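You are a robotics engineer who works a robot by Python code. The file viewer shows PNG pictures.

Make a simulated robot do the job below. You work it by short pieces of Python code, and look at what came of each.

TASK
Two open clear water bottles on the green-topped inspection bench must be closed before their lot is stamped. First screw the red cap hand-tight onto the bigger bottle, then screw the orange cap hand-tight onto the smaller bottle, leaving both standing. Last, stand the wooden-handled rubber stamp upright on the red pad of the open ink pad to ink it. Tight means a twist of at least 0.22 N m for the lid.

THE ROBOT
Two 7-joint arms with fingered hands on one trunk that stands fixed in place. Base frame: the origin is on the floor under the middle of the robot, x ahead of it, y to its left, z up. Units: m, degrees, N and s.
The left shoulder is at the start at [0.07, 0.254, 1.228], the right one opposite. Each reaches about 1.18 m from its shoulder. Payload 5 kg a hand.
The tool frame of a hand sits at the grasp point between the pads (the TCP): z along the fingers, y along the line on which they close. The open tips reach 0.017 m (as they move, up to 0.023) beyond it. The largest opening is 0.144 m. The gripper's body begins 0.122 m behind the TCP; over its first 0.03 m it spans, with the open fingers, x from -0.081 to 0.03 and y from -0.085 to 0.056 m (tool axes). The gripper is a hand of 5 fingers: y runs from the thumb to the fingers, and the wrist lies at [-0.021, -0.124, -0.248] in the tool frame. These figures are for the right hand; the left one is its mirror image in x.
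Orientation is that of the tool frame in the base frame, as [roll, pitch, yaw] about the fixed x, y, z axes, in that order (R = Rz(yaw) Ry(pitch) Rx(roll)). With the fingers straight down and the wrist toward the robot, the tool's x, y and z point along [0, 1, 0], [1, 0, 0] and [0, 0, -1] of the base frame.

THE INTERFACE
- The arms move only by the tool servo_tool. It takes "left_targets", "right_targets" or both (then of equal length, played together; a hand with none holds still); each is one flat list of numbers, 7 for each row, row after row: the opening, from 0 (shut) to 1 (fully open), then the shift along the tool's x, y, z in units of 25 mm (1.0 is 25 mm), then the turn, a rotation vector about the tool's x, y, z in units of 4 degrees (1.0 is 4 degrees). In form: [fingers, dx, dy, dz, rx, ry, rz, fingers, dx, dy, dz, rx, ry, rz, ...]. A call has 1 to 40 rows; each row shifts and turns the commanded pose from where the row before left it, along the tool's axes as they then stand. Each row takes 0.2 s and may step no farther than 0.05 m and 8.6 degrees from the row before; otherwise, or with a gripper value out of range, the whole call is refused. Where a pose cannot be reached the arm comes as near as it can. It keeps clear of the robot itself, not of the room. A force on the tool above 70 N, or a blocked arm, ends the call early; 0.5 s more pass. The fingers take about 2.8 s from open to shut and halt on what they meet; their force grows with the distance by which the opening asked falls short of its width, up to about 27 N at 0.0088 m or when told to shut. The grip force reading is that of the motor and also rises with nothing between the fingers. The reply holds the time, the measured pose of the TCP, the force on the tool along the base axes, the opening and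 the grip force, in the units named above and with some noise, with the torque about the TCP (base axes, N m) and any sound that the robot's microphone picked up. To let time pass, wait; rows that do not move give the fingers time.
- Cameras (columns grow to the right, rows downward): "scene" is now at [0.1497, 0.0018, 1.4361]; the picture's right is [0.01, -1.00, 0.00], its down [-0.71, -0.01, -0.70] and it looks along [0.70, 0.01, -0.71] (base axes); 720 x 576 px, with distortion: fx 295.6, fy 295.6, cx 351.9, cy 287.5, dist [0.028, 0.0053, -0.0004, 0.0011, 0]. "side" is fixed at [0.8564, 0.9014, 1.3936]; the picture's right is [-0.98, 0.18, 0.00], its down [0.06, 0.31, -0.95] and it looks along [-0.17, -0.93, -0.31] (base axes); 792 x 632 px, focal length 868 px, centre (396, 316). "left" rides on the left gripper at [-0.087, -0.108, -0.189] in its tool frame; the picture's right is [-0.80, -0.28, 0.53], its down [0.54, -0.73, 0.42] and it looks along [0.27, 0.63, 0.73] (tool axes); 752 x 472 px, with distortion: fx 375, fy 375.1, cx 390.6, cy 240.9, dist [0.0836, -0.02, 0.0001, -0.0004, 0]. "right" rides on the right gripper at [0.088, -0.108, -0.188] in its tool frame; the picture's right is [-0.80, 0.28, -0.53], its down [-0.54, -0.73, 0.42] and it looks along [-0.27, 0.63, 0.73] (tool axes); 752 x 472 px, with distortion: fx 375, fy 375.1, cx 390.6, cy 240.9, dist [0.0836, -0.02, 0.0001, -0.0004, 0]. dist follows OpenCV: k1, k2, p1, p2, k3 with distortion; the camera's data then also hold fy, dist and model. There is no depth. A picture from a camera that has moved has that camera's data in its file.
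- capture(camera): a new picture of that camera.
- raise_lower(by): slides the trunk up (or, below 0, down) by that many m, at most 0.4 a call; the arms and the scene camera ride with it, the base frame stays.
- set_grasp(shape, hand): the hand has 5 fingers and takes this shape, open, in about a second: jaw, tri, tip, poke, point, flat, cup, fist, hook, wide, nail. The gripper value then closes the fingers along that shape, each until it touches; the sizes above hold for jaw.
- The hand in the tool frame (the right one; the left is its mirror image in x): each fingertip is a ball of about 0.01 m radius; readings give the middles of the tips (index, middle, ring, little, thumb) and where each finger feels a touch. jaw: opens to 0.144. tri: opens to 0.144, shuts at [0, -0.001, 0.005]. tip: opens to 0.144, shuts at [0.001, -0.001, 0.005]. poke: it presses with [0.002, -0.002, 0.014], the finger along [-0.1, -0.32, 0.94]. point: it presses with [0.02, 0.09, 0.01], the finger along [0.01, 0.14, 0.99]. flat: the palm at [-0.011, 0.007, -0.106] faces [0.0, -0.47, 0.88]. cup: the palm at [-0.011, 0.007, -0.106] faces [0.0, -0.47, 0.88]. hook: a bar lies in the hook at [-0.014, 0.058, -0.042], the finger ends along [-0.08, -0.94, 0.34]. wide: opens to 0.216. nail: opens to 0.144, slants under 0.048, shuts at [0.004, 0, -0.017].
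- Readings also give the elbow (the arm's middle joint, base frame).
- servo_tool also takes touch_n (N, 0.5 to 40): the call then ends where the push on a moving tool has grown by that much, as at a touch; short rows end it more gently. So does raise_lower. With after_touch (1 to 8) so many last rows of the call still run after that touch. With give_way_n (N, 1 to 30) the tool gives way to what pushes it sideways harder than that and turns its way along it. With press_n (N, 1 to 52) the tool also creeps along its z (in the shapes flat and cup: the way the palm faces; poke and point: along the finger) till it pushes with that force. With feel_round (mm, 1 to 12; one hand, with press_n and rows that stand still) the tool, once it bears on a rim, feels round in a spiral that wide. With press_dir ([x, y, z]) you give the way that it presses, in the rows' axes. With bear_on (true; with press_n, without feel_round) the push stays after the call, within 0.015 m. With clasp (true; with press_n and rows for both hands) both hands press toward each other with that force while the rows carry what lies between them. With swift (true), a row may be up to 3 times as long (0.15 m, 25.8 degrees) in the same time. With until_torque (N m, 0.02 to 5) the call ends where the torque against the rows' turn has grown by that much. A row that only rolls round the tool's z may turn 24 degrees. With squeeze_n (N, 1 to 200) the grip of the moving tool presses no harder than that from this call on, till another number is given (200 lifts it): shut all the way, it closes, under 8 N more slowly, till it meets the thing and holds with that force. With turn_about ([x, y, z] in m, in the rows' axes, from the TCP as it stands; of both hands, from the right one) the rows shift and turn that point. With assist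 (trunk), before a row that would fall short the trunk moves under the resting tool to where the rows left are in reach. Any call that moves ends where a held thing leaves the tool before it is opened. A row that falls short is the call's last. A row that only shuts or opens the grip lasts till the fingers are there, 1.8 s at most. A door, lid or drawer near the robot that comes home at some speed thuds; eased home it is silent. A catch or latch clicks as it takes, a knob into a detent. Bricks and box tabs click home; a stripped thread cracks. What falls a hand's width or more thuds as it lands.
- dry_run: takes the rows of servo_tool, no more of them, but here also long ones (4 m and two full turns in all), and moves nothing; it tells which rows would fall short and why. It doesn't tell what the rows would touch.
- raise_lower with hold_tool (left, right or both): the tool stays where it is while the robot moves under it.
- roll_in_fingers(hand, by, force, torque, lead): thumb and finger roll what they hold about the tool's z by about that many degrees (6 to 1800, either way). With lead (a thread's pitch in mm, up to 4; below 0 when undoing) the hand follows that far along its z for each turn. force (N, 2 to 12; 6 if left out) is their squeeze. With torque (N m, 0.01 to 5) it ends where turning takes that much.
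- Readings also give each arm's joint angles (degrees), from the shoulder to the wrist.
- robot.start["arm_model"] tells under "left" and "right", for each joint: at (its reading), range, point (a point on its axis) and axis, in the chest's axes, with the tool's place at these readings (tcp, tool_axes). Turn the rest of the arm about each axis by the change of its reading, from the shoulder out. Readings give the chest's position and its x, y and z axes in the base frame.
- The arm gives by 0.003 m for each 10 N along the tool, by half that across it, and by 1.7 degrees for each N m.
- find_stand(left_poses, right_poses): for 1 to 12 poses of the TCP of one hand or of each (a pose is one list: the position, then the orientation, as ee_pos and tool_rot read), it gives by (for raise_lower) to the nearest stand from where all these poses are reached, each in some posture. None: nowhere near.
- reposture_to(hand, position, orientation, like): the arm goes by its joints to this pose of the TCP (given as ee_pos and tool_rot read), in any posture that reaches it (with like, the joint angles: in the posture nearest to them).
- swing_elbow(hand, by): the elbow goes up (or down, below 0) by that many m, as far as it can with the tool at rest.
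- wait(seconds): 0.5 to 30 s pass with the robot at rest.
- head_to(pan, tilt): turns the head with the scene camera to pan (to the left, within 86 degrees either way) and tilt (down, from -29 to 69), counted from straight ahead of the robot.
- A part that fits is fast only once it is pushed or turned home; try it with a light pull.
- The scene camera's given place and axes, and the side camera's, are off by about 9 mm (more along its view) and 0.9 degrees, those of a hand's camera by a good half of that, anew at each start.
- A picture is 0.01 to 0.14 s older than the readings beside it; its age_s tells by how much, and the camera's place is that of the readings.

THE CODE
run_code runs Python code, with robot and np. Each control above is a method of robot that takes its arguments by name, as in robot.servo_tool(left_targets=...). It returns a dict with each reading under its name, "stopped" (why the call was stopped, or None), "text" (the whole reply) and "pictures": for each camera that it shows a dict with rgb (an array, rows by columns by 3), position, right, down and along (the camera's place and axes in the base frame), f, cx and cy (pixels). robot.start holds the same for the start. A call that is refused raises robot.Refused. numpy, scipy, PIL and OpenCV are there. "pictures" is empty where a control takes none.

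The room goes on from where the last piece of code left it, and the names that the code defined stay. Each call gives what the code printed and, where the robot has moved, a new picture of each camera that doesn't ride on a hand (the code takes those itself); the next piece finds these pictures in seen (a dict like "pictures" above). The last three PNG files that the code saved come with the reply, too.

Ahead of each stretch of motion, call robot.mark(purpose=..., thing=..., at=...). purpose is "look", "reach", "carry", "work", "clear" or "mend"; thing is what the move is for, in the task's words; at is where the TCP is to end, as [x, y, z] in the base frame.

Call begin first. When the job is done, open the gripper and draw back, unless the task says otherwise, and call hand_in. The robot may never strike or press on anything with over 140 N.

Request:
begin()

```text
The code runs in /workdir/runs/start0.
time: 0.0
left_ee_pos: [0.7624, 0.3206, 1.2675]
left_tool_rot: [-179.9, 0.1, 90.0]
left_ft_force: [0.0, -0.9, -0.6]
left_moment: [-0.01, -0.01, 0.01]
left_gripper_width: 0.1433
left_finger_force: 0.0
left_shape: jaw
left_fingertips: [[-0.0092, 0.0805, 0.0049], [0.016, 0.0812, 0.0051], [0.0396, 0.0824, 0.0002], [0.0609, 0.0801, -0.026], [0.0003, -0.0832, 0.0027]]
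left_joint angles: [77.1, 37.6, -28.4, 99.4, 52.7, -115.8, 31.6]
left_elbow: [0.4475, 0.5272, 1.1731]
right_ee_pos: [0.8136, -0.227, 1.1764]
right_tool_rot: [-179.9, 0.0, 90.0]
right_ft_force: [-0.4, -0.7, 0.3]
right_moment: [0.0, -0.01, 0.0]
right_gripper_width: 0.1438
right_finger_force: 0.0
right_shape: jaw
right_fingertips: [[0.0099, 0.0811, 0.005], [-0.0154, 0.0823, 0.0066], [-0.0388, 0.0826, -0.0002], [-0.0613, 0.0804, -0.0263], [-0.0004, -0.0829, 0.0034]]
right_joint angles: [67.6, 24.5, -26.4, 98.1, 36.5, -113.6, 30.0]
right_elbow: [0.4824, -0.4321, 1.0918]
trunk travel left (down, up): [-0.325, 0.615]
chest position: [0.0077, 0.0012, 1.2257]
chest axes: [[1.0, 0.0, -0.0065], [0.0, 1.0, -0.0005], [0.0065, 0.0005, 1.0]]
head pan, tilt: [0.6, 45.1]
at 0 s; pictures: scene, side
```

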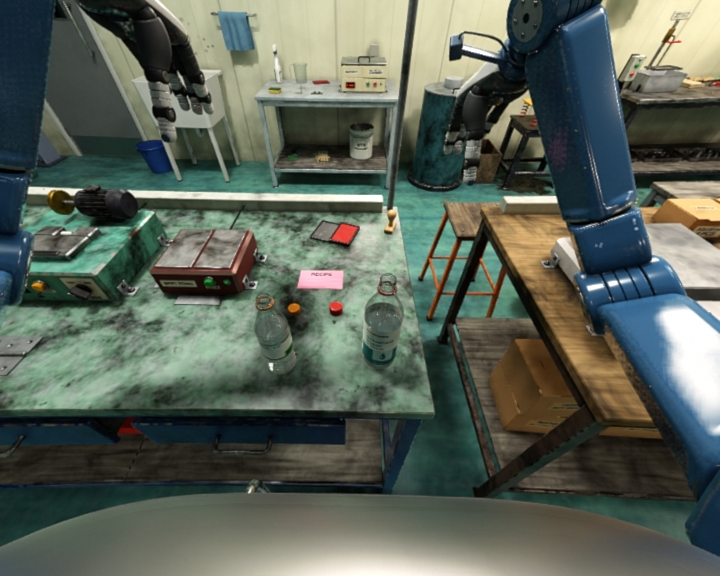

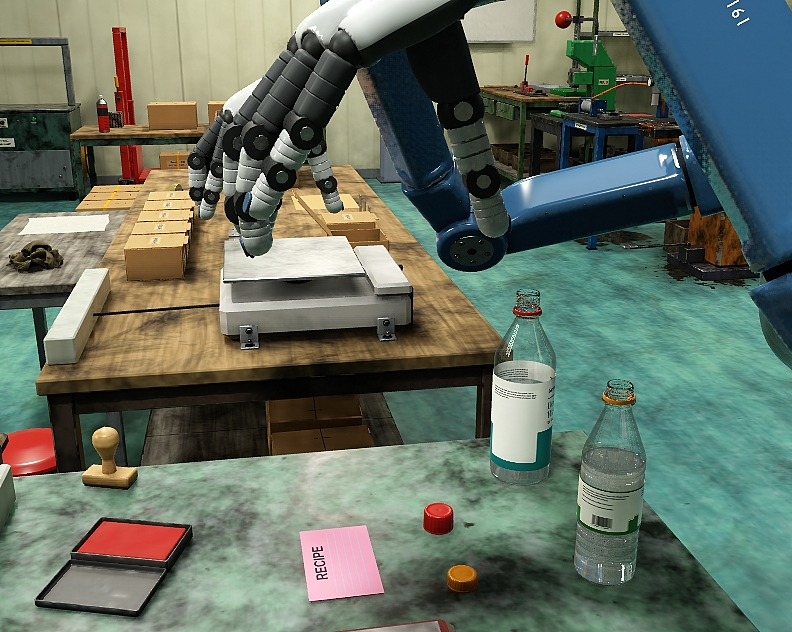

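```python
import numpy as np, cv2, json
from PIL import Image
S=robot.start
print(S.keys())
for k,v in S.items():
    if k not in ('pictures','text'): print(k, v)
for c,p in S['pictures'].items():
    print(c,{k:(v if k!='rgb' else v.shape) for k,v in p.items()})
def crop(img,x0,y0,x1,y1,s,name,grid=None):
    im=cv2.resize(img[y0:y1,x0:x1],None,fx=s,fy=s,interpolation=cv2.INTER_CUBIC).copy()
    if grid:
        for x in range((x0//grid+1)*grid,x1,grid):
            X=int((x-x0+0.5)*s); cv2.line(im,(X,0),(X,8),(255,255,0),1); cv2.putText(im,str(x),(X-12,20),0,0.4,(255,255,0),1)
        for y in range((y0//grid+1)*grid,y1,grid):
            Y=int((y-y0+0.5)*s); cv2.line(im,(0,Y),(8,Y),(255,255,0),1); cv2.putText(im,str(y),(10,Y+4),0,0.4,(255,255,0),1)
    Image.fromarray(im).save(name)
crop(S['pictures']['scene']['rgb'],240,195,440,395,5,'a.png',20)
crop(S['pictures']['side']['rgb'],400,270,680,610,3,'b.png',20)
crop(S['pictures']['side']['rgb'],20,410,220,630,4,'c.png',20)
```

```text
dict_keys(['stopped', 'text', 'time', 'left_ee_pos', 'left_tool_rot', 'left_ft_force', 'left_moment', 'left_gripper_width', 'left_finger_force', 'left_shape', 'left_fingertips', 'left_joint angles', 'left_elbow', 'right_ee_pos', 'right_tool_rot', 'right_ft_force', 'right_moment', 'right_gripper_width', 'right_finger_force', 'right_shape', 'right_fingertips', 'right_joint angles', 'right_elbow', 'trunk travel left (down, up)', 'chest position', 'chest axes', 'head pan, tilt', 'pictures', 'arm_model'])
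stopped None
time 0.0
left_ee_pos [0.7624, 0.3206, 1.2675]
left_tool_rot [-179.9, 0.1, 90.0]
left_ft_force [0.0, -0.9, -0.6]
left_moment [-0.01, -0.01, 0.01]
left_gripper_width 0.1433
left_finger_force 0.0
left_shape jaw
left_fingertips [[-0.0092, 0.0805, 0.0049], [0.016, 0.0812, 0.0051], [0.0396, 0.0824, 0.0002], [0.0609, 0.0801, -0.026], [0.0003, -0.0832, 0.0027]]
left_joint angles [77.1, 37.6, -28.4, 99.4, 52.7, -115.8, 31.6]
left_elbow [0.4475, 0.5272, 1.1731]
right_ee_pos [0.8136, -0.227, 1.1764]
right_tool_rot [-179.9, 0.0, 90.0]
right_ft_force [-0.4, -0.7, 0.3]
right_moment [0.0, -0.01, 0.0]
right_gripper_width 0.1438
right_finger_force 0.0
right_shape jaw
right_fingertips [[0.0099, 0.0811, 0.005], [-0.0154, 0.0823, 0.0066], [-0.0388, 0.0826, -0.0002], [-0.0613, 0.0804, -0.0263], [-0.0004, -0.0829, 0.0034]]
right_joint angles [67.6, 24.5, -26.4, 98.1, 36.5, -113.6, 30.0]
right_elbow [0.4824, -0.4321, 1.0918]
trunk travel left (down, up) [-0.325, 0.615]
chest position [0.0077, 0.0012, 1.2257]
chest axes [[1.0, 0.0, -0.0065], [0.0, 1.0, -0.0005], [0.0065, 0.0005, 1.0]]
head pan, tilt [0.6, 45.1]
arm_model {'left': {'at': [77.12, 37.59, -28.45, 99.39, 52.73, -115.76, 31.59], 'range': [[-66.0, 170.0], [-23.0, 147.0], [-147.0, 147.0], [2.0, 144.0], [-164.0, 164.0], [-115.0, 115.0], [-172.0, 172.0]], 'point': [[0.062, 0.171, 0.0009], [0.062, 0.2531, 0.001], [0.1706, 0.3387, -0.0231], [0.4407, 0.5253, -0.0512], [0.5175, 0.479, 0.0597], [0.6178, 0.3402, 0.2984], [0.6515, 0.3403, 0.2549]], 'axis': [[0.0, -1.0, -0.0005], [0.2166, -0.0005, 0.9763], [-0.7736, -0.6101, 0.1713], [0.4204, -0.6964, -0.5816], [-0.3416, 0.4724, -0.8125], [-0.4143, -0.8517, -0.3209], [-0.6113, -0.0009, 0.7914]], 'slides': [False, False, False, False, False, False, False], 'tcp': [0.7451, 0.3192, 0.0517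], 'tool_axes': [[-0.0004, 1.0, 0.0008], [0.9999, 0.0004, 0.0119], [0.0119, 0.0008, -0.9999]]}, 'right': {'at': [67.58, 24.51, -26.35, 98.11, 36.47, -113.62, 30.0], 'range': [[-66.0, 170.0], [-23.0, 147.0], [-147.0, 147.0], [2.0, 144.0], [-164.0, 164.0], [-115.0, 115.0], [-172.0, 172.0]], 'point': [[0.062, -0.1723, 0.0008], [0.062, -0.2544, 0.0007], [0.1804, -0.3126, -0.0473], [0.4745, -0.4343, -0.1324], [0.5593, -0.3834, -0.0296], [0.6718, -0.2489, 0.206], [0.7055, -0.2489, 0.1625]], 'axis': [[0.0, -1.0, -0.0005], [-0.3753, 0.0005, -0.9269], [0.8434, -0.4147, -0.3417], [-0.178, -0.8156, 0.5505], [0.383, 0.4579, 0.8023], [0.3957, -0.8661, 0.3055], [0.6113, 0.0002, -0.7914]], 'slides': [False, False, False, False, False, False, False], 'tcp': [0.7991, -0.2275, -0.0407], 'tool_axes': [[0.0, 1.0, 0.0002], [0.9999, 0.0, 0.0119], [0.0119, 0.0002, -0.9999]]}}
scene {'position': array([0.1497, 0.0018, 1.4361]), 'right': array([ 1.120e-02, -9.999e-01,  5.000e-04]), 'down': array([-0.7128, -0.0083, -0.7014]), 'along': array([ 0.7013,  0.0075, -0.7128]), 'f': 295.6, 'cx': 351.9, 'cy': 287.5, 'fy': 295.6, 'dist': array([ 0.028 ,  0.0053, -0.0004,  0.0011,  0.    ]), 'model': 'radial', 'age_s': 0.03, 'rgb': (576, 720, 3)}
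right {'position': array([ 0.7073, -0.1388,  1.3655]), 'right': array([ 0.285 , -0.7956,  0.5347]), 'down': array([-0.7271, -0.5429, -0.4203]), 'along': array([ 0.6247, -0.2689, -0.7331]), 'f': 375.0, 'cx': 390.6, 'cy': 240.9, 'fy': 375.1, 'dist': array([ 0.0836, -0.02  ,  0.0001, -0.0004,  0.    ]), 'model': 'radial', 'age_s': 0.02, 'rgb': (472, 752, 3)}
left {'position': array([0.6533, 0.2334, 1.4561]), 'right': array([-0.2853, -0.7967, -0.5328]), 'down': array([-0.7263,  0.5425, -0.4223]), 'along': array([ 0.6254,  0.2665, -0.7333]), 'f': 375.0, 'cx': 390.6, 'cy': 240.9, 'fy': 375.1, 'dist': array([ 0.0836, -0.02  ,  0.0001, -0.0004,  0.    ]), 'model': 'radial', 'age_s': 0.037, 'rgb': (472, 752, 3)}
side {'position': array([0.8564, 0.9014, 1.3936]), 'right': array([-0.9829,  0.1842,  0.    ]), 'down': array([ 0.0578,  0.3087, -0.9494]), 'along': array([-0.1748, -0.9332, -0.3141]), 'f': 868.2, 'cx': 396.0, 'cy': 316.0, 'age_s': 0.094, 'rgb': (632, 792, 3)}
at 0 s; pictures: a.png, b.png, c.png
```

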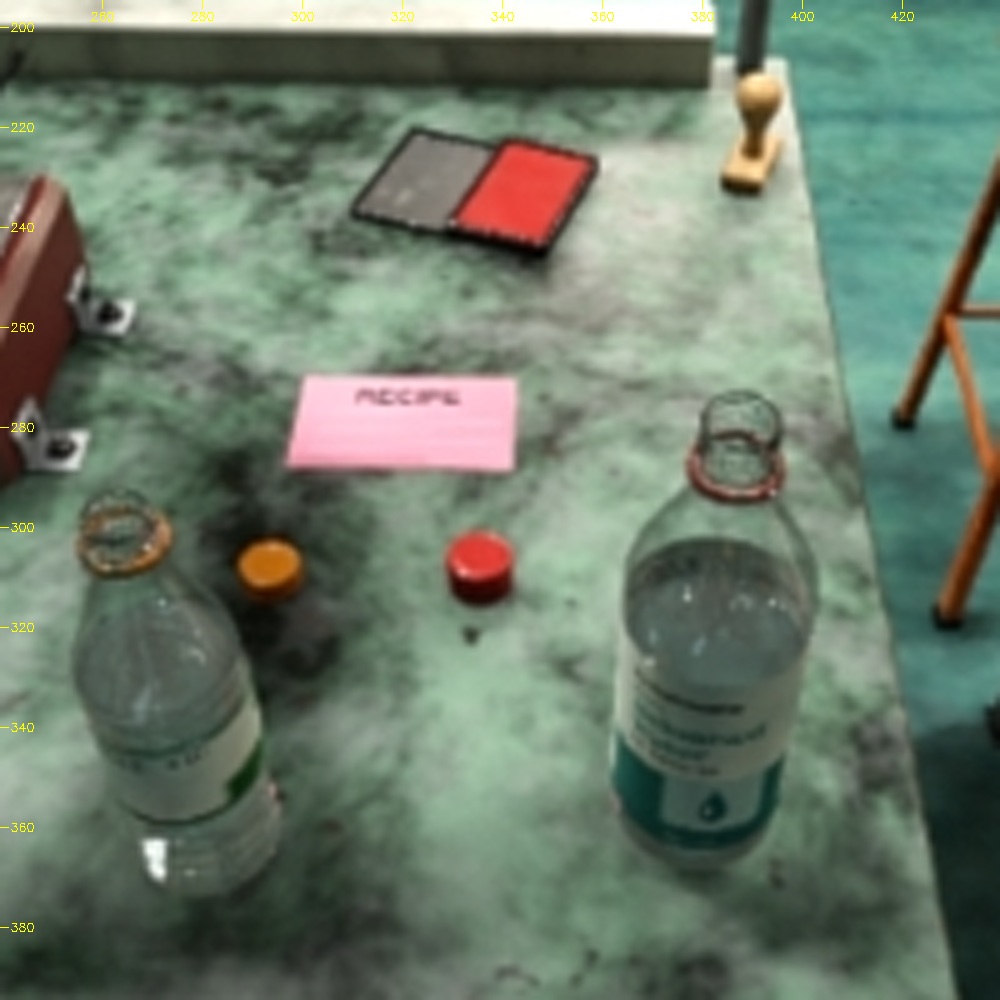

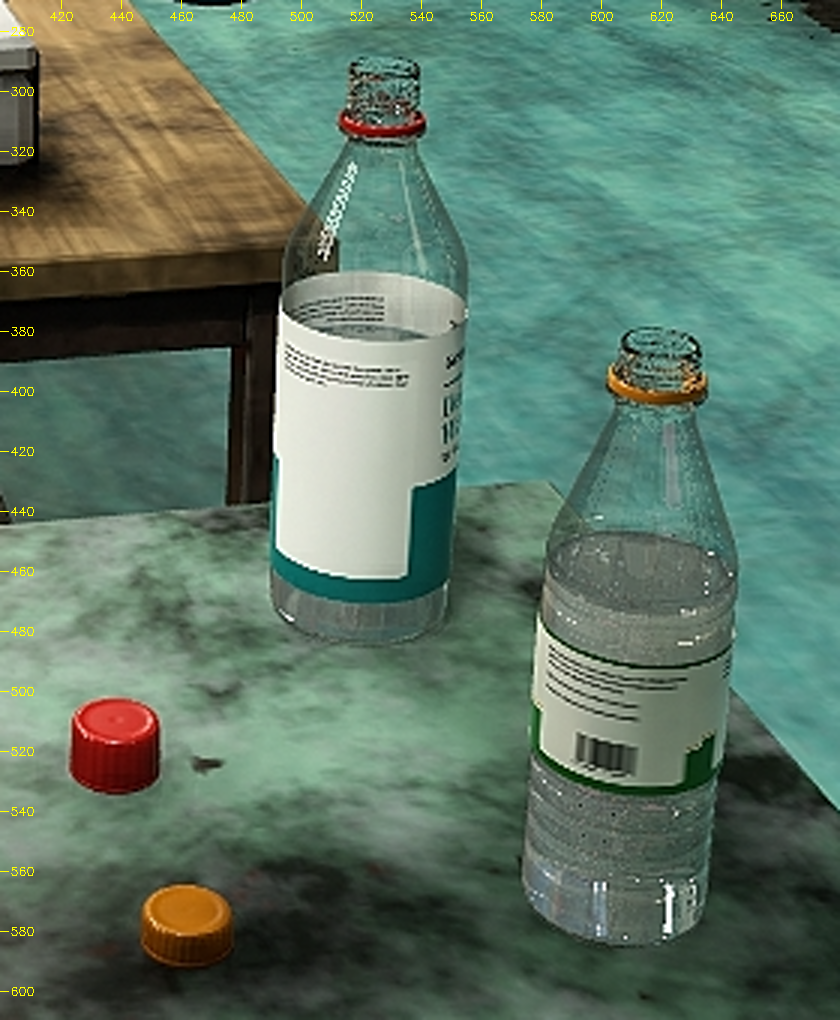

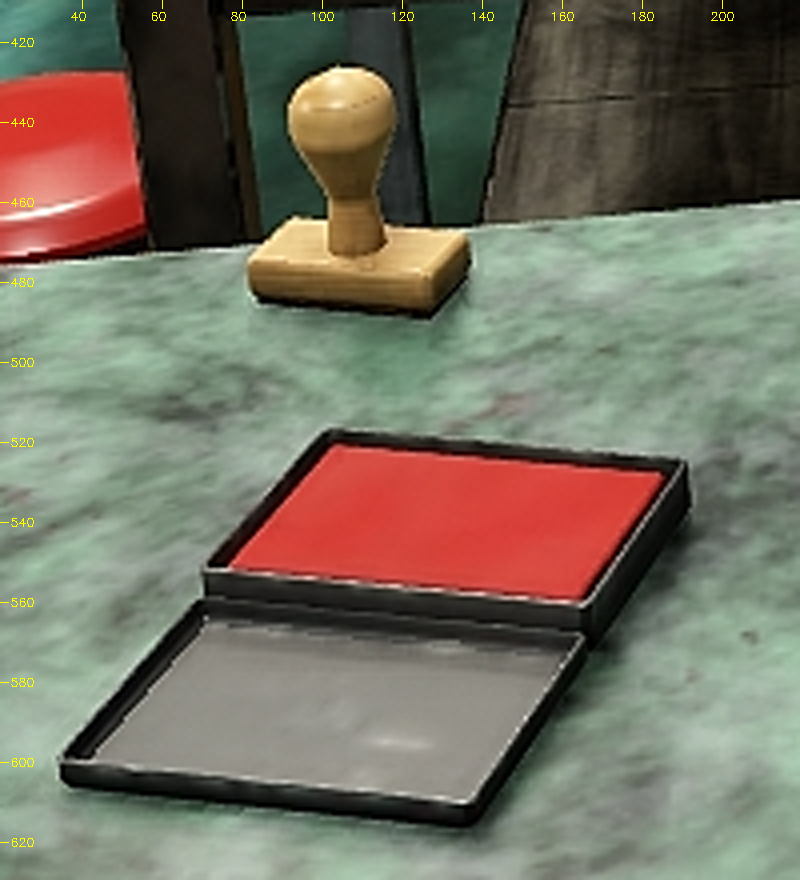

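```python
P0=S['pictures']
def ray(p,u,v):
    K=np.array([[p['f'],0,p['cx']],[0,p.get('fy',p['f']),p['cy']],[0,0,1.]])
    d=p.get('dist',None)
    if d is not None:
        x,y=cv2.undistortPointsIter(np.array([[[u,v]]],float),K,np.array(d,float),None,None,(3,50,1e-9))[0,0]
    else: x,y=(u-p['cx'])/p['f'],(v-p['cy'])/p['f']
    r=np.array(p['right'])*x+np.array(p['down'])*y+np.array(p['along'])
    return np.array(p['position'],float), r/np.linalg.norm(r)
def proj(p,X):
    X=np.atleast_2d(X)-p['position']
    c=np.stack([X@p['right'],X@p['down'],X@p['along']],1)
    x=c[:,0]/c[:,2]; y=c[:,1]/c[:,2]
    d=p.get('dist',None)
    if d is not None:
        r2=x*x+y*y; k=1+d[0]*r2+d[1]*r2*r2+d[4]*r2**3
        x,y=x*k+2*d[2]*x*y+d[3]*(r2+2*x*x), y*k+d[2]*(r2+2*y*y)+2*d[3]*x*y
    return np.stack([p['f']*x+p['cx'],p.get('fy',p['f'])*y+p['cy']],1)
def tri(obs):
    A=np.zeros((3,3));b=np.zeros(3);R=[]
    for p,u,v in obs:
        o,d=ray(p,u,v);M=np.eye(3)-np.outer(d,d);A+=M;b+=M@o;R.append((o,M))
    X=np.linalg.solve(A,b)
    return X,[round(float(np.linalg.norm(M@(X-o))),4) for o,M in R]
def onz(p,u,v,z):
    o,d=ray(p,u,v);return o+d*(z-o[2])/d[2]
np.set_printoptions(precision=4,suppress=True)
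sc,sd=P0['scene'],P0['side']
pts={'redcap_top':((335.1,305.5),(438.2,509.5)),'orcap_top':((293.2,306.8),(461.8,572.5)),
'big_mouth':((387.4,278.6),(527.5,292.5)),'small_mouth':((264,298),(619.8,384)),
'big_ring':((386.5,287.5),(527,310.5)),'small_ring':((264.3,302.5),(619,397.5)),
'stamp_top':((391.3,213.5),(105,438)),
'card1':((300.2,269.8),(309.5,601)),'card2':((342.8,270),(300.5,531.5)),'card3':((342.3,288.5),(366.5,525.5)),'card4':((296.8,287.8),(384,592.5)),
'pad1':((341,222.3),(102,517.5)),'pad2':((359,226),(102,517.5)),'padc':((344.3,233),(131.5,540)),
'tablecorner':((434,413),(583,431))}
for k,(a,b) in pts.items(): print(k,*tri([(sc,*a),(sd,*b)]))
Image.fromarray(P0['left']['rgb']).save('a.png');Image.fromarray(P0['right']['rgb']).save('b.png')
```

```text
redcap_top [0.6459 0.0489 0.8681] [0.0019, 0.0019]
orcap_top [0.6471 0.1577 0.8589] [0.0008, 0.0008]
big_mouth [ 0.5144 -0.0554  1.0901] [0.0019, 0.0019]
small_mouth [0.492  0.1576 1.0591] [0.0013, 0.0013]
big_ring [ 0.5144 -0.0554  1.0677] [0.0012, 0.0012]
small_ring [0.4931 0.1603 1.0459] [0.0015, 0.0015]
stamp_top [ 1.0291 -0.1228  0.906 ] [0.0061, 0.0061]
card1 [0.8044 0.1616 0.8469] [0.0024, 0.0024]
card2 [0.8033 0.0349 0.8483] [0.0022, 0.0022]
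card3 [0.7272 0.0339 0.8471] [0.0019, 0.0019]
card4 [0.7287 0.1611 0.8469] [0.0019, 0.0019]
pad1 [1.0107 0.0442 0.8875] [0.0105, 0.0105]
pad2 [ 1.0242 -0.0151  0.8583] [0.0052, 0.0052]
padc [0.9867 0.0345 0.8554] [0.0055, 0.0055]
tablecorner [ 0.3859 -0.1568  0.8474] [0.0003, 0.0003]
at 0 s; pictures: a.png, b.png
```

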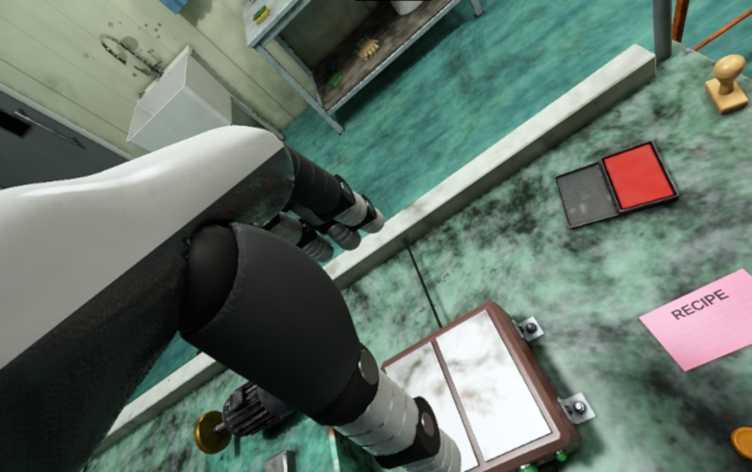

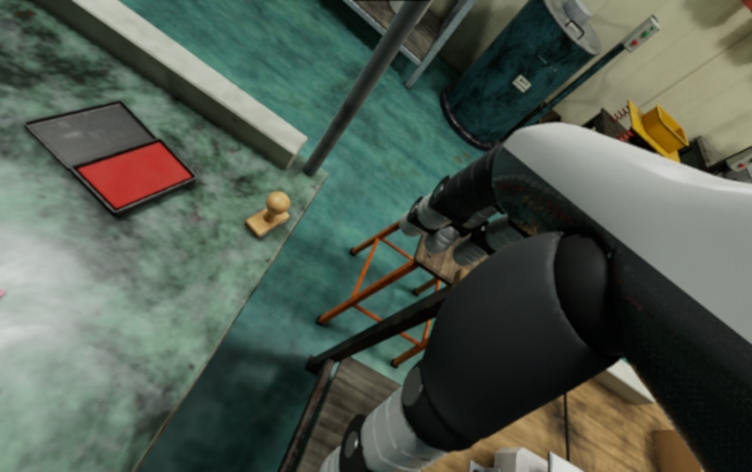

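```python
crop(P0['left']['rgb'],540,40,752,250,5,'a.png',20)
crop(P0['right']['rgb'],10,80,330,260,4,'b.png',20)
crop(P0['left']['rgb'],620,250,752,472,5,'c.png',20)
```

```text
at 0 s; pictures: a.png, b.png, c.png
```

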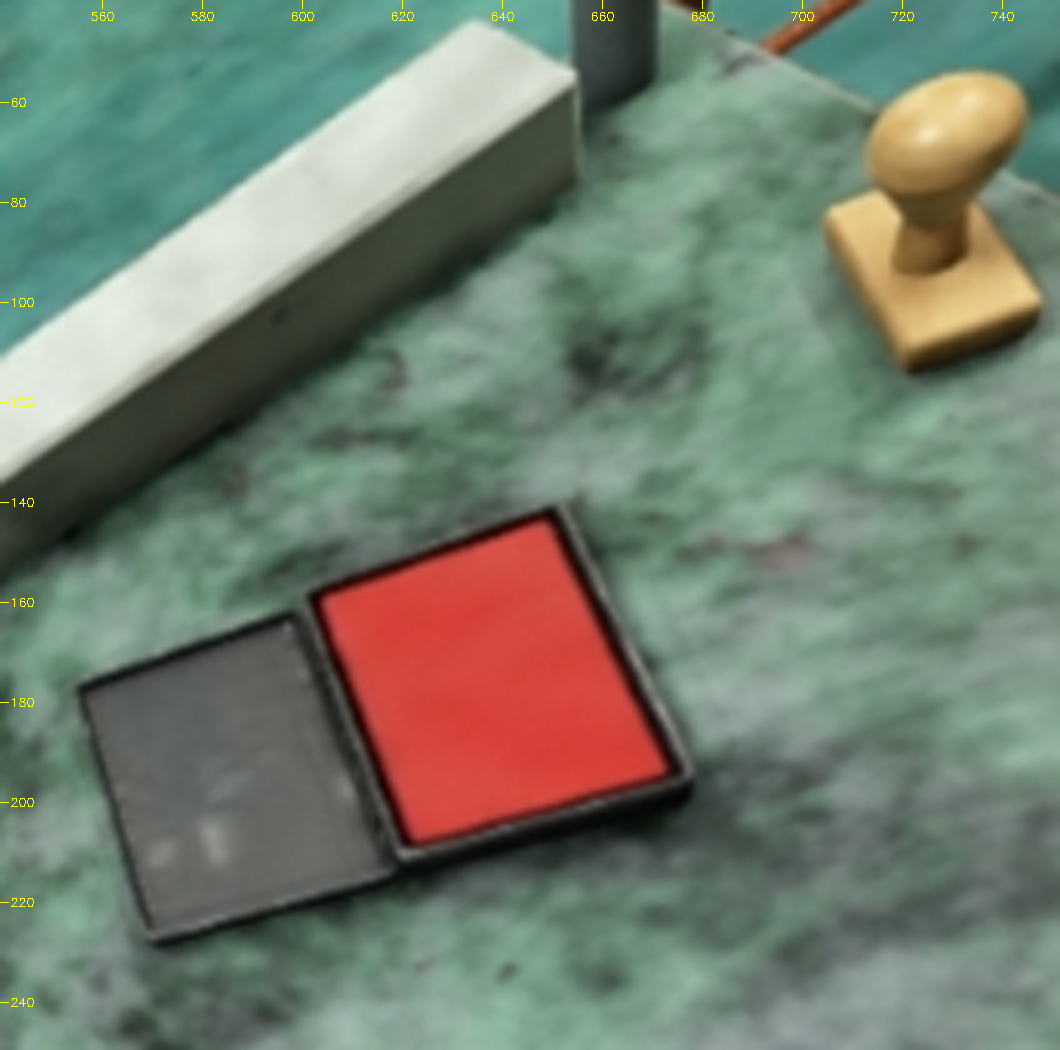

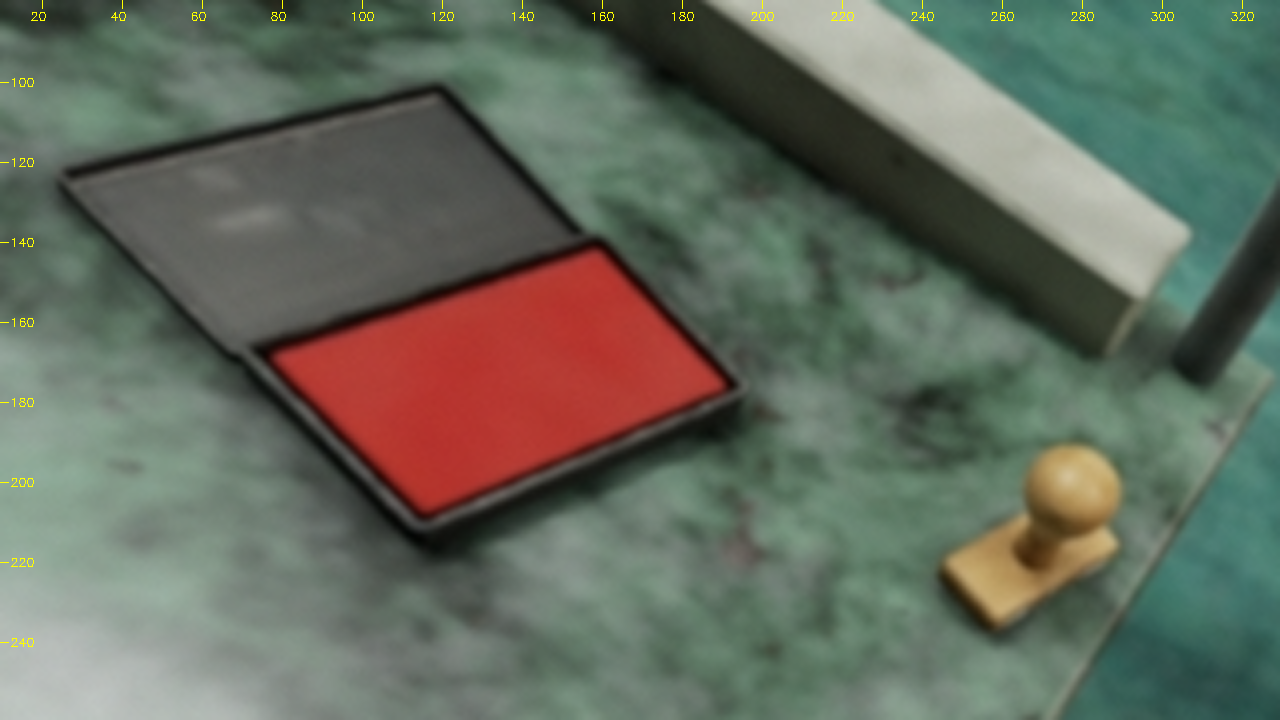

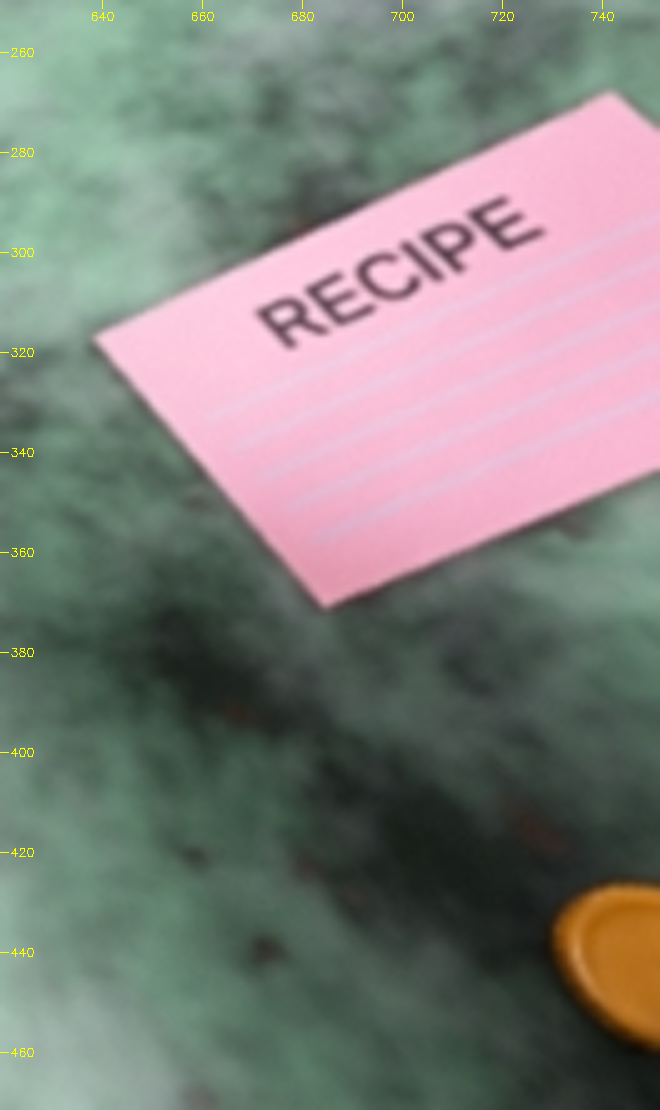

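```python
from scipy.spatial.transform import Rotation as Rot
def Rm(rpy): return Rot.from_euler('xyz',rpy,degrees=True).as_matrix()
def tips(r,h): return np.array(r[h+'_ee_pos'])+np.array(r[h+'_fingertips'])@Rm(r[h+'_tool_rot']).T
def overlay(p,pts,col=(255,0,255),rad=None):
    im=p['rgb'].copy()
    for q in proj(p,pts):
        x,y=int(round(q[0])),int(round(q[1]))
        if 0<=x<im.shape[1] and 0<=y<im.shape[0]: im[y,x]=col
    return im
T=np.vstack([tips(S,'left'),tips(S,'right')])
print(proj(sd,T),proj(sc,T))
crop(overlay(sd,T),170,130,530,280,4,'a.png',20)
crop(overlay(sc,T),130,70,500,200,4,'b.png',20)
crop(sd['rgb'],280,490,490,610,6,'c.png',10)
```

```text
[[256.5927 230.6228]
 [256.8526 239.3498]
 [255.8228 240.3793]
 [258.6128 205.5888]
 [491.2231 220.7013]
 [204.8863 212.4864]
 [204.4448 209.8992]
 [204.2319 201.4019]
 [204.8908 178.9337]
 [332.0056 204.9346]] [[203.6097 103.0218]
 [191.2437 102.7656]
 [178.6422  99.4613]
 [160.99    83.4682]
 [161.553  129.2181]
 [447.6607 142.7961]
 [458.1405 143.2514]
 [468.9252 140.0546]
 [482.5531 128.041 ]
 [470.5847 172.7847]]
at 0 s; pictures: a.png, b.png, c.png
```

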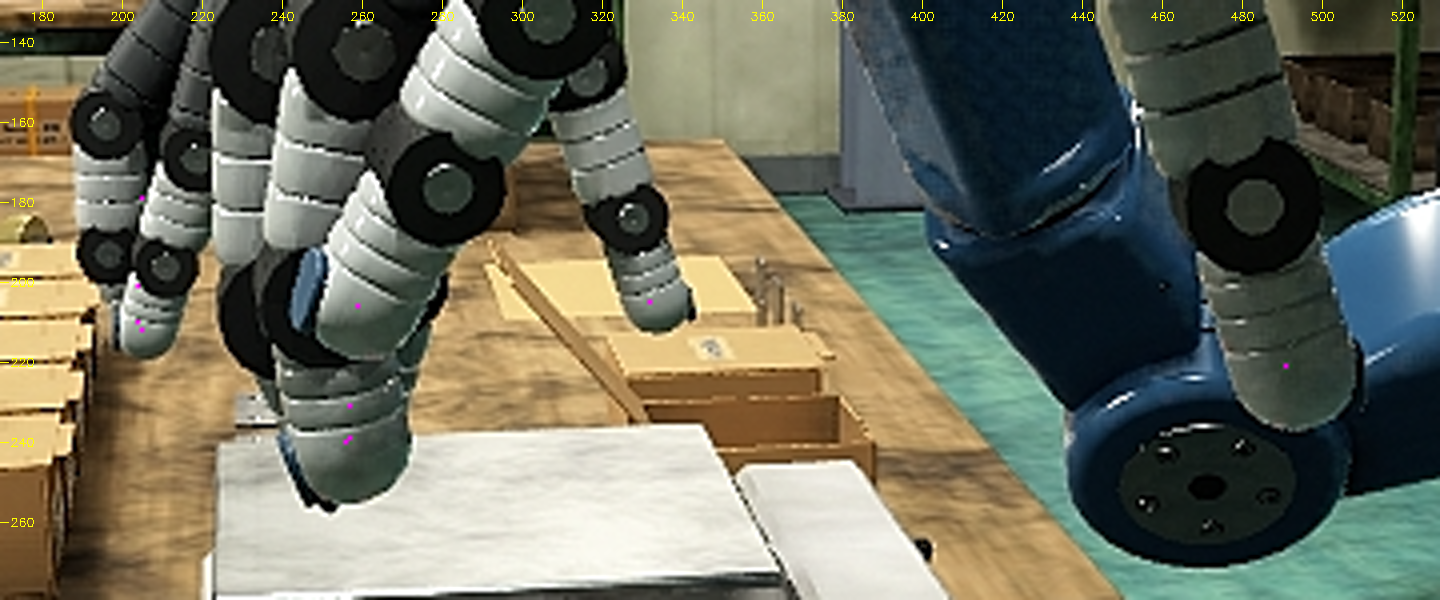

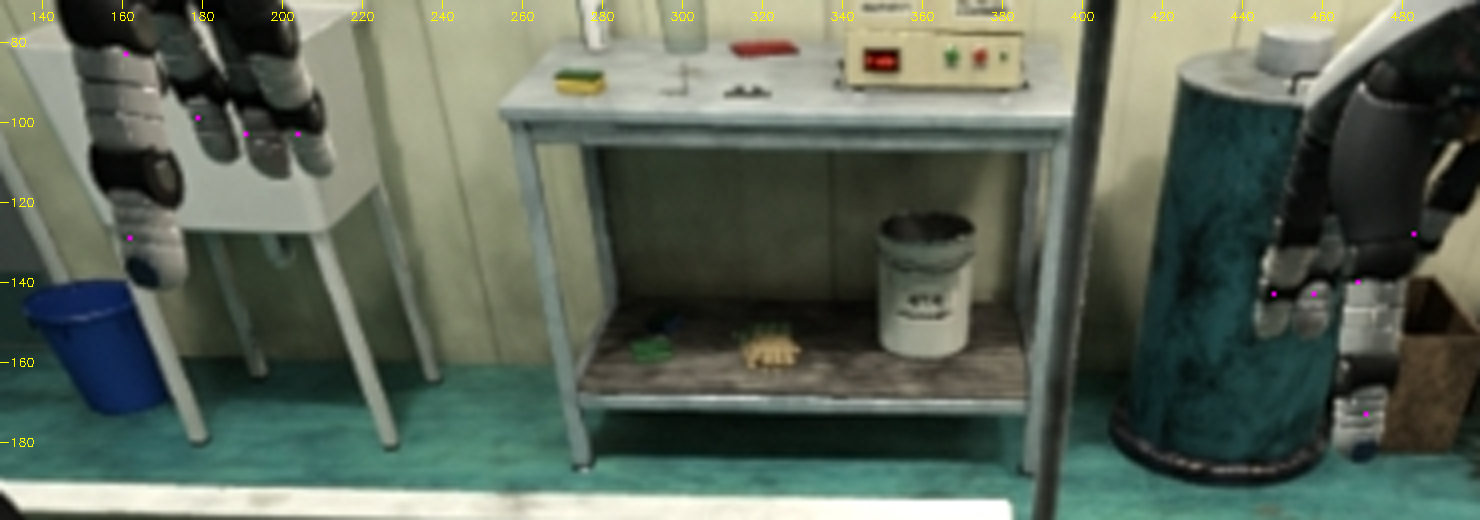

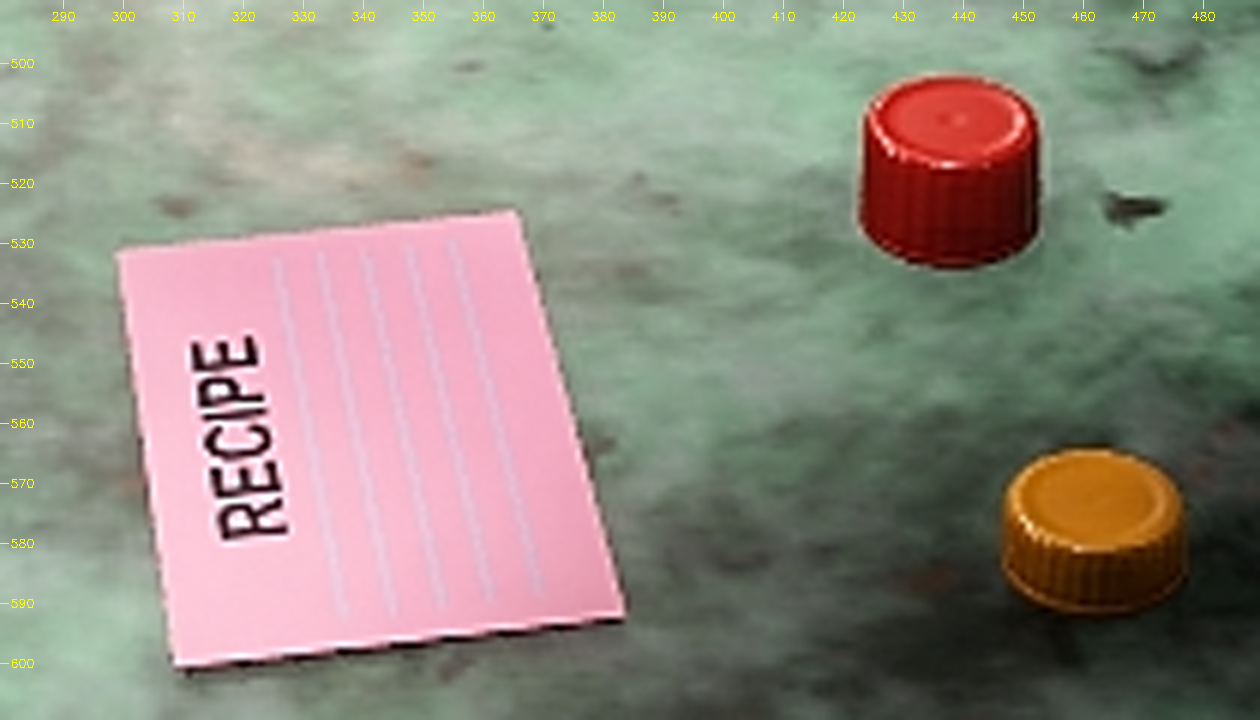

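```python
from scipy.optimize import least_squares
def corr(p,c):
    q=dict(p); R=np.stack([p['right'],p['down'],p['along']],1)
    U,_,Vt=np.linalg.svd(R);R=U@Vt
    R2=R@Rot.from_rotvec(c[3:]).as_matrix()
    q['position']=np.array(p['position'])+R@c[:3]; q['right'],q['down'],q['along']=R2.T
    return q
def cp(x0,y0,s,X,Y): return (x0+X/s-0.5,y0+Y/s-0.5)
PIC={'sc0':('scene',sc),'sd0':('side',sd),'l0':('left',P0['left']),'r0':('right',P0['right'])}
OBS=[] # (pic, name, u, v, sigma)
KN={'lt':T[4],'li':T[0],'lm':T[1],'lr':T[2],'rt':T[9],'ri':T[5],'rm':T[6]}
def ob(pic,name,uv,s=0.6): OBS.append((pic,name,uv[0],uv[1],s))
ob('sd0','lt',(492.5,222),1.5);ob('sd0','rt',(333.3,204.5),1.2);ob('sd0','ri',(206,212),1.2);ob('sd0','lr',(257.5,240.5),2)
for n,uv in dict(lt=(168.8,135),li=(208.3,109),lm=(196.5,109),lr=(184.5,105.8),ri=(447,149),rm=(457.5,149.5),rt=(469,179.5)).items(): ob('sc0',n,uv,1.0)
A=lambda X,Y:cp(240,195,5,X,Y); B=lambda X,Y:cp(280,490,6,X,Y); C=lambda X,Y:cp(20,410,4,X,Y)
L1=lambda X,Y:cp(540,40,5,X,Y); R1=lambda X,Y:cp(10,80,4,X,Y); L2=lambda X,Y:cp(620,250,5,X,Y); D=lambda X,Y:cp(400,270,3,X,Y)
ob('sc0','card1',A(304,376));ob('sc0','card2',A(517,377));ob('sc0','card3',A(514,470));ob('sc0','card4',A(286,467))
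ob('sd0','card1',B(174,667));ob('sd0','card2',B(116,252));ob('sd0','card3',B(516,210));ob('sd0','card4',B(627,617))
ob('l0','card1',L2(92,338));ob('l0','card2',L2(612,89));ob('l0','card4',L2(325,610))
# red pad corners: a far-left, b far-right, c near-right, d near-left
ob('l0','pa',L1(317,598));ob('l0','pb',L1(547,516));ob('l0','pc',L1(673,770));ob('l0','pd',L1(416,846))
ob('r0','pa',R1(596,247));ob('r0','pb',R1(729,384));ob('r0','pc',R1(425,516));ob('r0','pd',R1(268,355))
ob('sd0','pb',C(335,445));ob('sd0','pc',C(668,474));ob('sd0','pa',C(226,569),1.2);ob('sd0','pd',C(584,600),1.2)
ob('sc0','pa',A(508,142),.8);ob('sc0','pb',A(592,160),.8);ob('sc0','pc',A(541,241),.8);ob('sc0','pd',A(454,222),.8)
ob('l0','lid1',L1(77,690));ob('r0','lid1',R1(440,86));ob('sd0','lid1',C(60,760));ob('sc0','lid1',A(415,128),.8)
ob('l0','lid2',L1(150,938));ob('r0','lid2',R1(60,177));ob('sd0','lid2',C(473,805));ob('sc0','lid2',A(351,208),.8)
ob('l0','knob',L1(948,135),1);ob('r0','knob',R1(1073,492),1);ob('sd0','knob',C(342,115),1);ob('sc0','knob',A(759,95),.8)
ob('l0','bar1',L1(576,73),1);ob('r0','bar1',R1(1143,299),1);ob('sc0','bar1',A(714,33),.8)
ob('sc0','redtop',A(480,554));ob('sd0','redtop',B(952,120))
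ob('sc0','ortop',A(269,562));ob('sd0','ortop',B(1094,498))
ob('sc0','spot',A(471,635));ob('sd0','spot',B(1133,208))
ob('sc0','bigring',A(735,466));ob('sd0','bigring',D(382,121))
ob('sc0','smring',A(124,538));ob('sd0','smring',D(658,383))
ob('sc0','bigmouth',A(740,420));ob('sd0','bigmouth',D(385,68))
ob('sc0','smmouth',A(118,517),1);ob('sd0','smmouth',D(661,343))
ob('sc0','tc',(434,413),1.2);ob('sd0','tc',D(549,481),1.2)
CAMS=['scene','side','left','right']
FLAT=['card1','card2','card3','card4','spot']
def bundle(verbose=True):
    names=sorted({o[1] for o in OBS if o[1] not in KN})
    X0=[]
    for n in names:
        oo=[(PIC[o[0]][1],o[2],o[3]) for o in OBS if o[1]==n]
        X0.append(tri(oo)[0])
    def res(x):
        cs={c:x[6*i:6*i+6] for i,c in enumerate(CAMS)}
        Xs=dict(zip(names,x[24:].reshape(-1,3)));Xs.update(KN)
        pc={k:corr(p,cs[c]) for k,(c,p) in PIC.items()}
        r=[]
        for pic,n,u,v,s in OBS: r+=list((proj(pc[pic],Xs[n])[0]-[u,v])/s)
        for c in CAMS:
            k=1 if c in('scene','side') else .55
            r+=list(cs[c][:3]/(k*np.array([.004,.004,.007])))+list(cs[c][3:]/(k*np.radians(.55)))
        zs=np.array([Xs[n][2] for n in FLAT]); r+=list((zs-zs.mean())/.0005)
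        return np.array(r)
    s=least_squares(res,np.r_[np.zeros(24),np.ravel(X0)],x_scale=0.01,loss='soft_l1',f_scale=2)
    global CS,XS
    CS={c:s.x[6*i:6*i+6] for i,c in enumerate(CAMS)};XS=dict(zip(names,s.x[24:].reshape(-1,3)))
    sig=np.sqrt(np.diag(np.linalg.inv(s.jac.T@s.jac)))
    if verbose:
        for c in CAMS: print(c,CS[c][:3]*1000,np.degrees(CS[c][3:]))
        for i,n in enumerate(names): print(n,XS[n],sig[24+3*i:27+3*i])
        r=res(s.x)
        for i,o in enumerate(OBS):
            if np.hypot(r[2*i],r[2*i+1])>2: print('big',o[:2],r[2*i:2*i+2]*o[4])
bundle()
```

```text
scene [ -2.2855  -2.7145 -12.3231] [ 0.2907  0.1354 -0.4045]
side [ 0.2253 -0.3027  2.442 ] [ 0.0285 -0.0919 -0.3295]
left [-0.6485  1.5585 -5.0301] [ 0.0007 -0.0867  0.219 ]
right [-1.4653  0.3132 -2.2673] [-0.0328 -0.3899  0.1229]
bar1 [ 1.1413 -0.0994  0.8951] [0.0036 0.0021 0.0034]
bigmouth [ 0.5176 -0.0551  1.0938] [0.0013 0.0017 0.0014]
bigring [ 0.5175 -0.0554  1.0714] [0.0013 0.0017 0.0014]
card1 [0.8064 0.164  0.8524] [0.0015 0.0012 0.0015]
card2 [0.8068 0.0362 0.8523] [0.0015 0.0013 0.0015]
card3 [0.7297 0.0351 0.8523] [0.0015 0.0016 0.0015]
card4 [0.7301 0.1639 0.8523] [0.0014 0.0012 0.0015]
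knob [ 1.0314 -0.1211  0.9111] [0.0019 0.0018 0.002 ]
lid1 [1.0719 0.1211 0.8563] [0.0019 0.0014 0.0019]
lid2 [0.9712 0.1554 0.8559] [0.0017 0.0013 0.0017]
ortop [0.6483 0.1599 0.8634] [0.0015 0.0017 0.0017]
pa [1.0443 0.0513 0.863 ] [0.0019 0.0014 0.002 ]
pb [ 1.0242 -0.0079  0.8631] [0.0018 0.0015 0.0018]
pc [0.9301 0.0242 0.8629] [0.0016 0.0013 0.0017]
pd [0.9498 0.0833 0.8633] [0.0017 0.0013 0.0019]
redtop [0.648  0.0498 0.8722] [0.0015 0.0017 0.0017]
smmouth [0.4949 0.1627 1.0633] [0.0015 0.0021 0.0014]
smring [0.4957 0.1641 1.0499] [0.0014 0.0017 0.0013]
spot [0.6126 0.0537 0.852 ] [0.0016 0.0016 0.0015]
tc [ 0.3869 -0.1606  0.8508] [0.0022 0.0028 0.003 ]
at 0 s; pictures: none, as the robot has not moved
```

```python
def cam(name,p): return corr(p,CS[name])
scc,sdc,lc,rc=cam('scene',sc),cam('side',sd),cam('left',P0['left']),cam('right',P0['right'])
ZT=0.852
def circ(c,r,n=72):
    a=np.linspace(0,2*np.pi,n);return np.array(c)+np.stack([r*np.cos(a),r*np.sin(a),0*a],1)
def draw(p,curves,box,s,name=None,col=(255,0,255),ret=False):
    x0,y0,x1,y1=box
    im=cv2.resize(p['rgb'][y0:y1,x0:x1],None,fx=s,fy=s,interpolation=cv2.INTER_CUBIC).copy()
    for c in curves:
        q=(proj(p,c)-[x0,y0]+0.5)*s-0.5
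        if len(q)==1: cv2.circle(im,tuple(np.round(q[0]).astype(int).tolist()),3,col,1,cv2.LINE_AA)
        else: cv2.polylines(im,[np.round(q*16).astype(np.int32)],False,col,1,cv2.LINE_AA,4)
    if name: Image.fromarray(im).save(name)
    if ret: return im
BIG=np.array([0.5176,-0.0553]);SM=np.array([0.4957,0.1640]);RC=np.array([0.648,0.0498]);OC=np.array([0.6483,0.1599])
cv=[circ([*BIG,z],r) for z,r in[(1.094,.0135),(1.0714,.017),(1.0,.0385),(.87,.0385)]]+[circ([*SM,z],r) for z,r in[(1.0635,.0135),(1.05,.016),(.975,.032),(.865,.032)]]
cv+=[circ([*RC,z],.017) for z in(ZT,.872)]+[circ([*OC,z],.0157) for z in(ZT,.8635)]
draw(sdc,cv,(400,270,680,610),4,'a.png');draw(scc,cv,(240,260,420,390),7,'b.png')
for n,uv,z in[('wood near corner',(600,423),.85),('wood far corner',(482,207),.85),('redbox nr',(240,295),ZT),('redbox nl',(160,298),ZT),('redbox fr',(255,262),ZT),('green nr',(120,303),ZT),('pole',(390,209),ZT),('edge l',(0,410),ZT)]:
    print(n,onz(scc,*uv,z))
print(tri([(scc,482,206),(sdc,37,381)]))
print(tri([(scc,232,272),(sdc,448,622)]))
r=robot.dry_run(left_targets=[1,0,0,2,0,0,0]*3)
print(r)
print(robot.find_stand(left_poses=[[0.5176,-0.0553,1.10,180,0,y] for y in (150,90,30,-30)],right_poses=[[0.5176,-0.0553,0.96,0,-90,-90]]))
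```

```text
wood near corner [ 0.3781 -0.4745  0.85  ]
wood far corner [ 1.1871 -0.4894  0.85  ]
redbox nr [0.6984 0.3155 0.852 ]
redbox nl [0.6829 0.5251 0.852 ]
redbox fr [0.8385 0.3088 0.852 ]
green nr [0.6631 0.6187 0.852 ]
pole [ 1.1629 -0.1318  0.852 ]
edge l [0.3865 0.6819 0.852 ]
(array([ 1.1908, -0.4896,  0.8499]), [0.002, 0.002])
(array([0.7038, 0.3175, 0.931 ]), [0.0011, 0.0011])
{'stopped': None, 'text': 'every row is in reach\nleft fingertips at the last pose, as now bent (base frame): [[0.841, 0.311, 1.114], [0.842, 0.336, 1.113], [0.843, 0.359, 1.119], [0.84, 0.381, 1.145], [0.677, 0.32, 1.116]]', 'every row is in reach': '', 'left fingertips at the last pose, as now bent (base frame)': [[0.841, 0.311, 1.114], [0.842, 0.336, 1.113], [0.843, 0.359, 1.119], [0.84, 0.381, 1.145], [0.677, 0.32, 1.116]], 'pictures': {}}
{'stopped': None, 'text': 'by: 0.0', 'by': 0.0, 'pictures': {}}
at 0 s; pictures: scene, side, a.png, b.png
```

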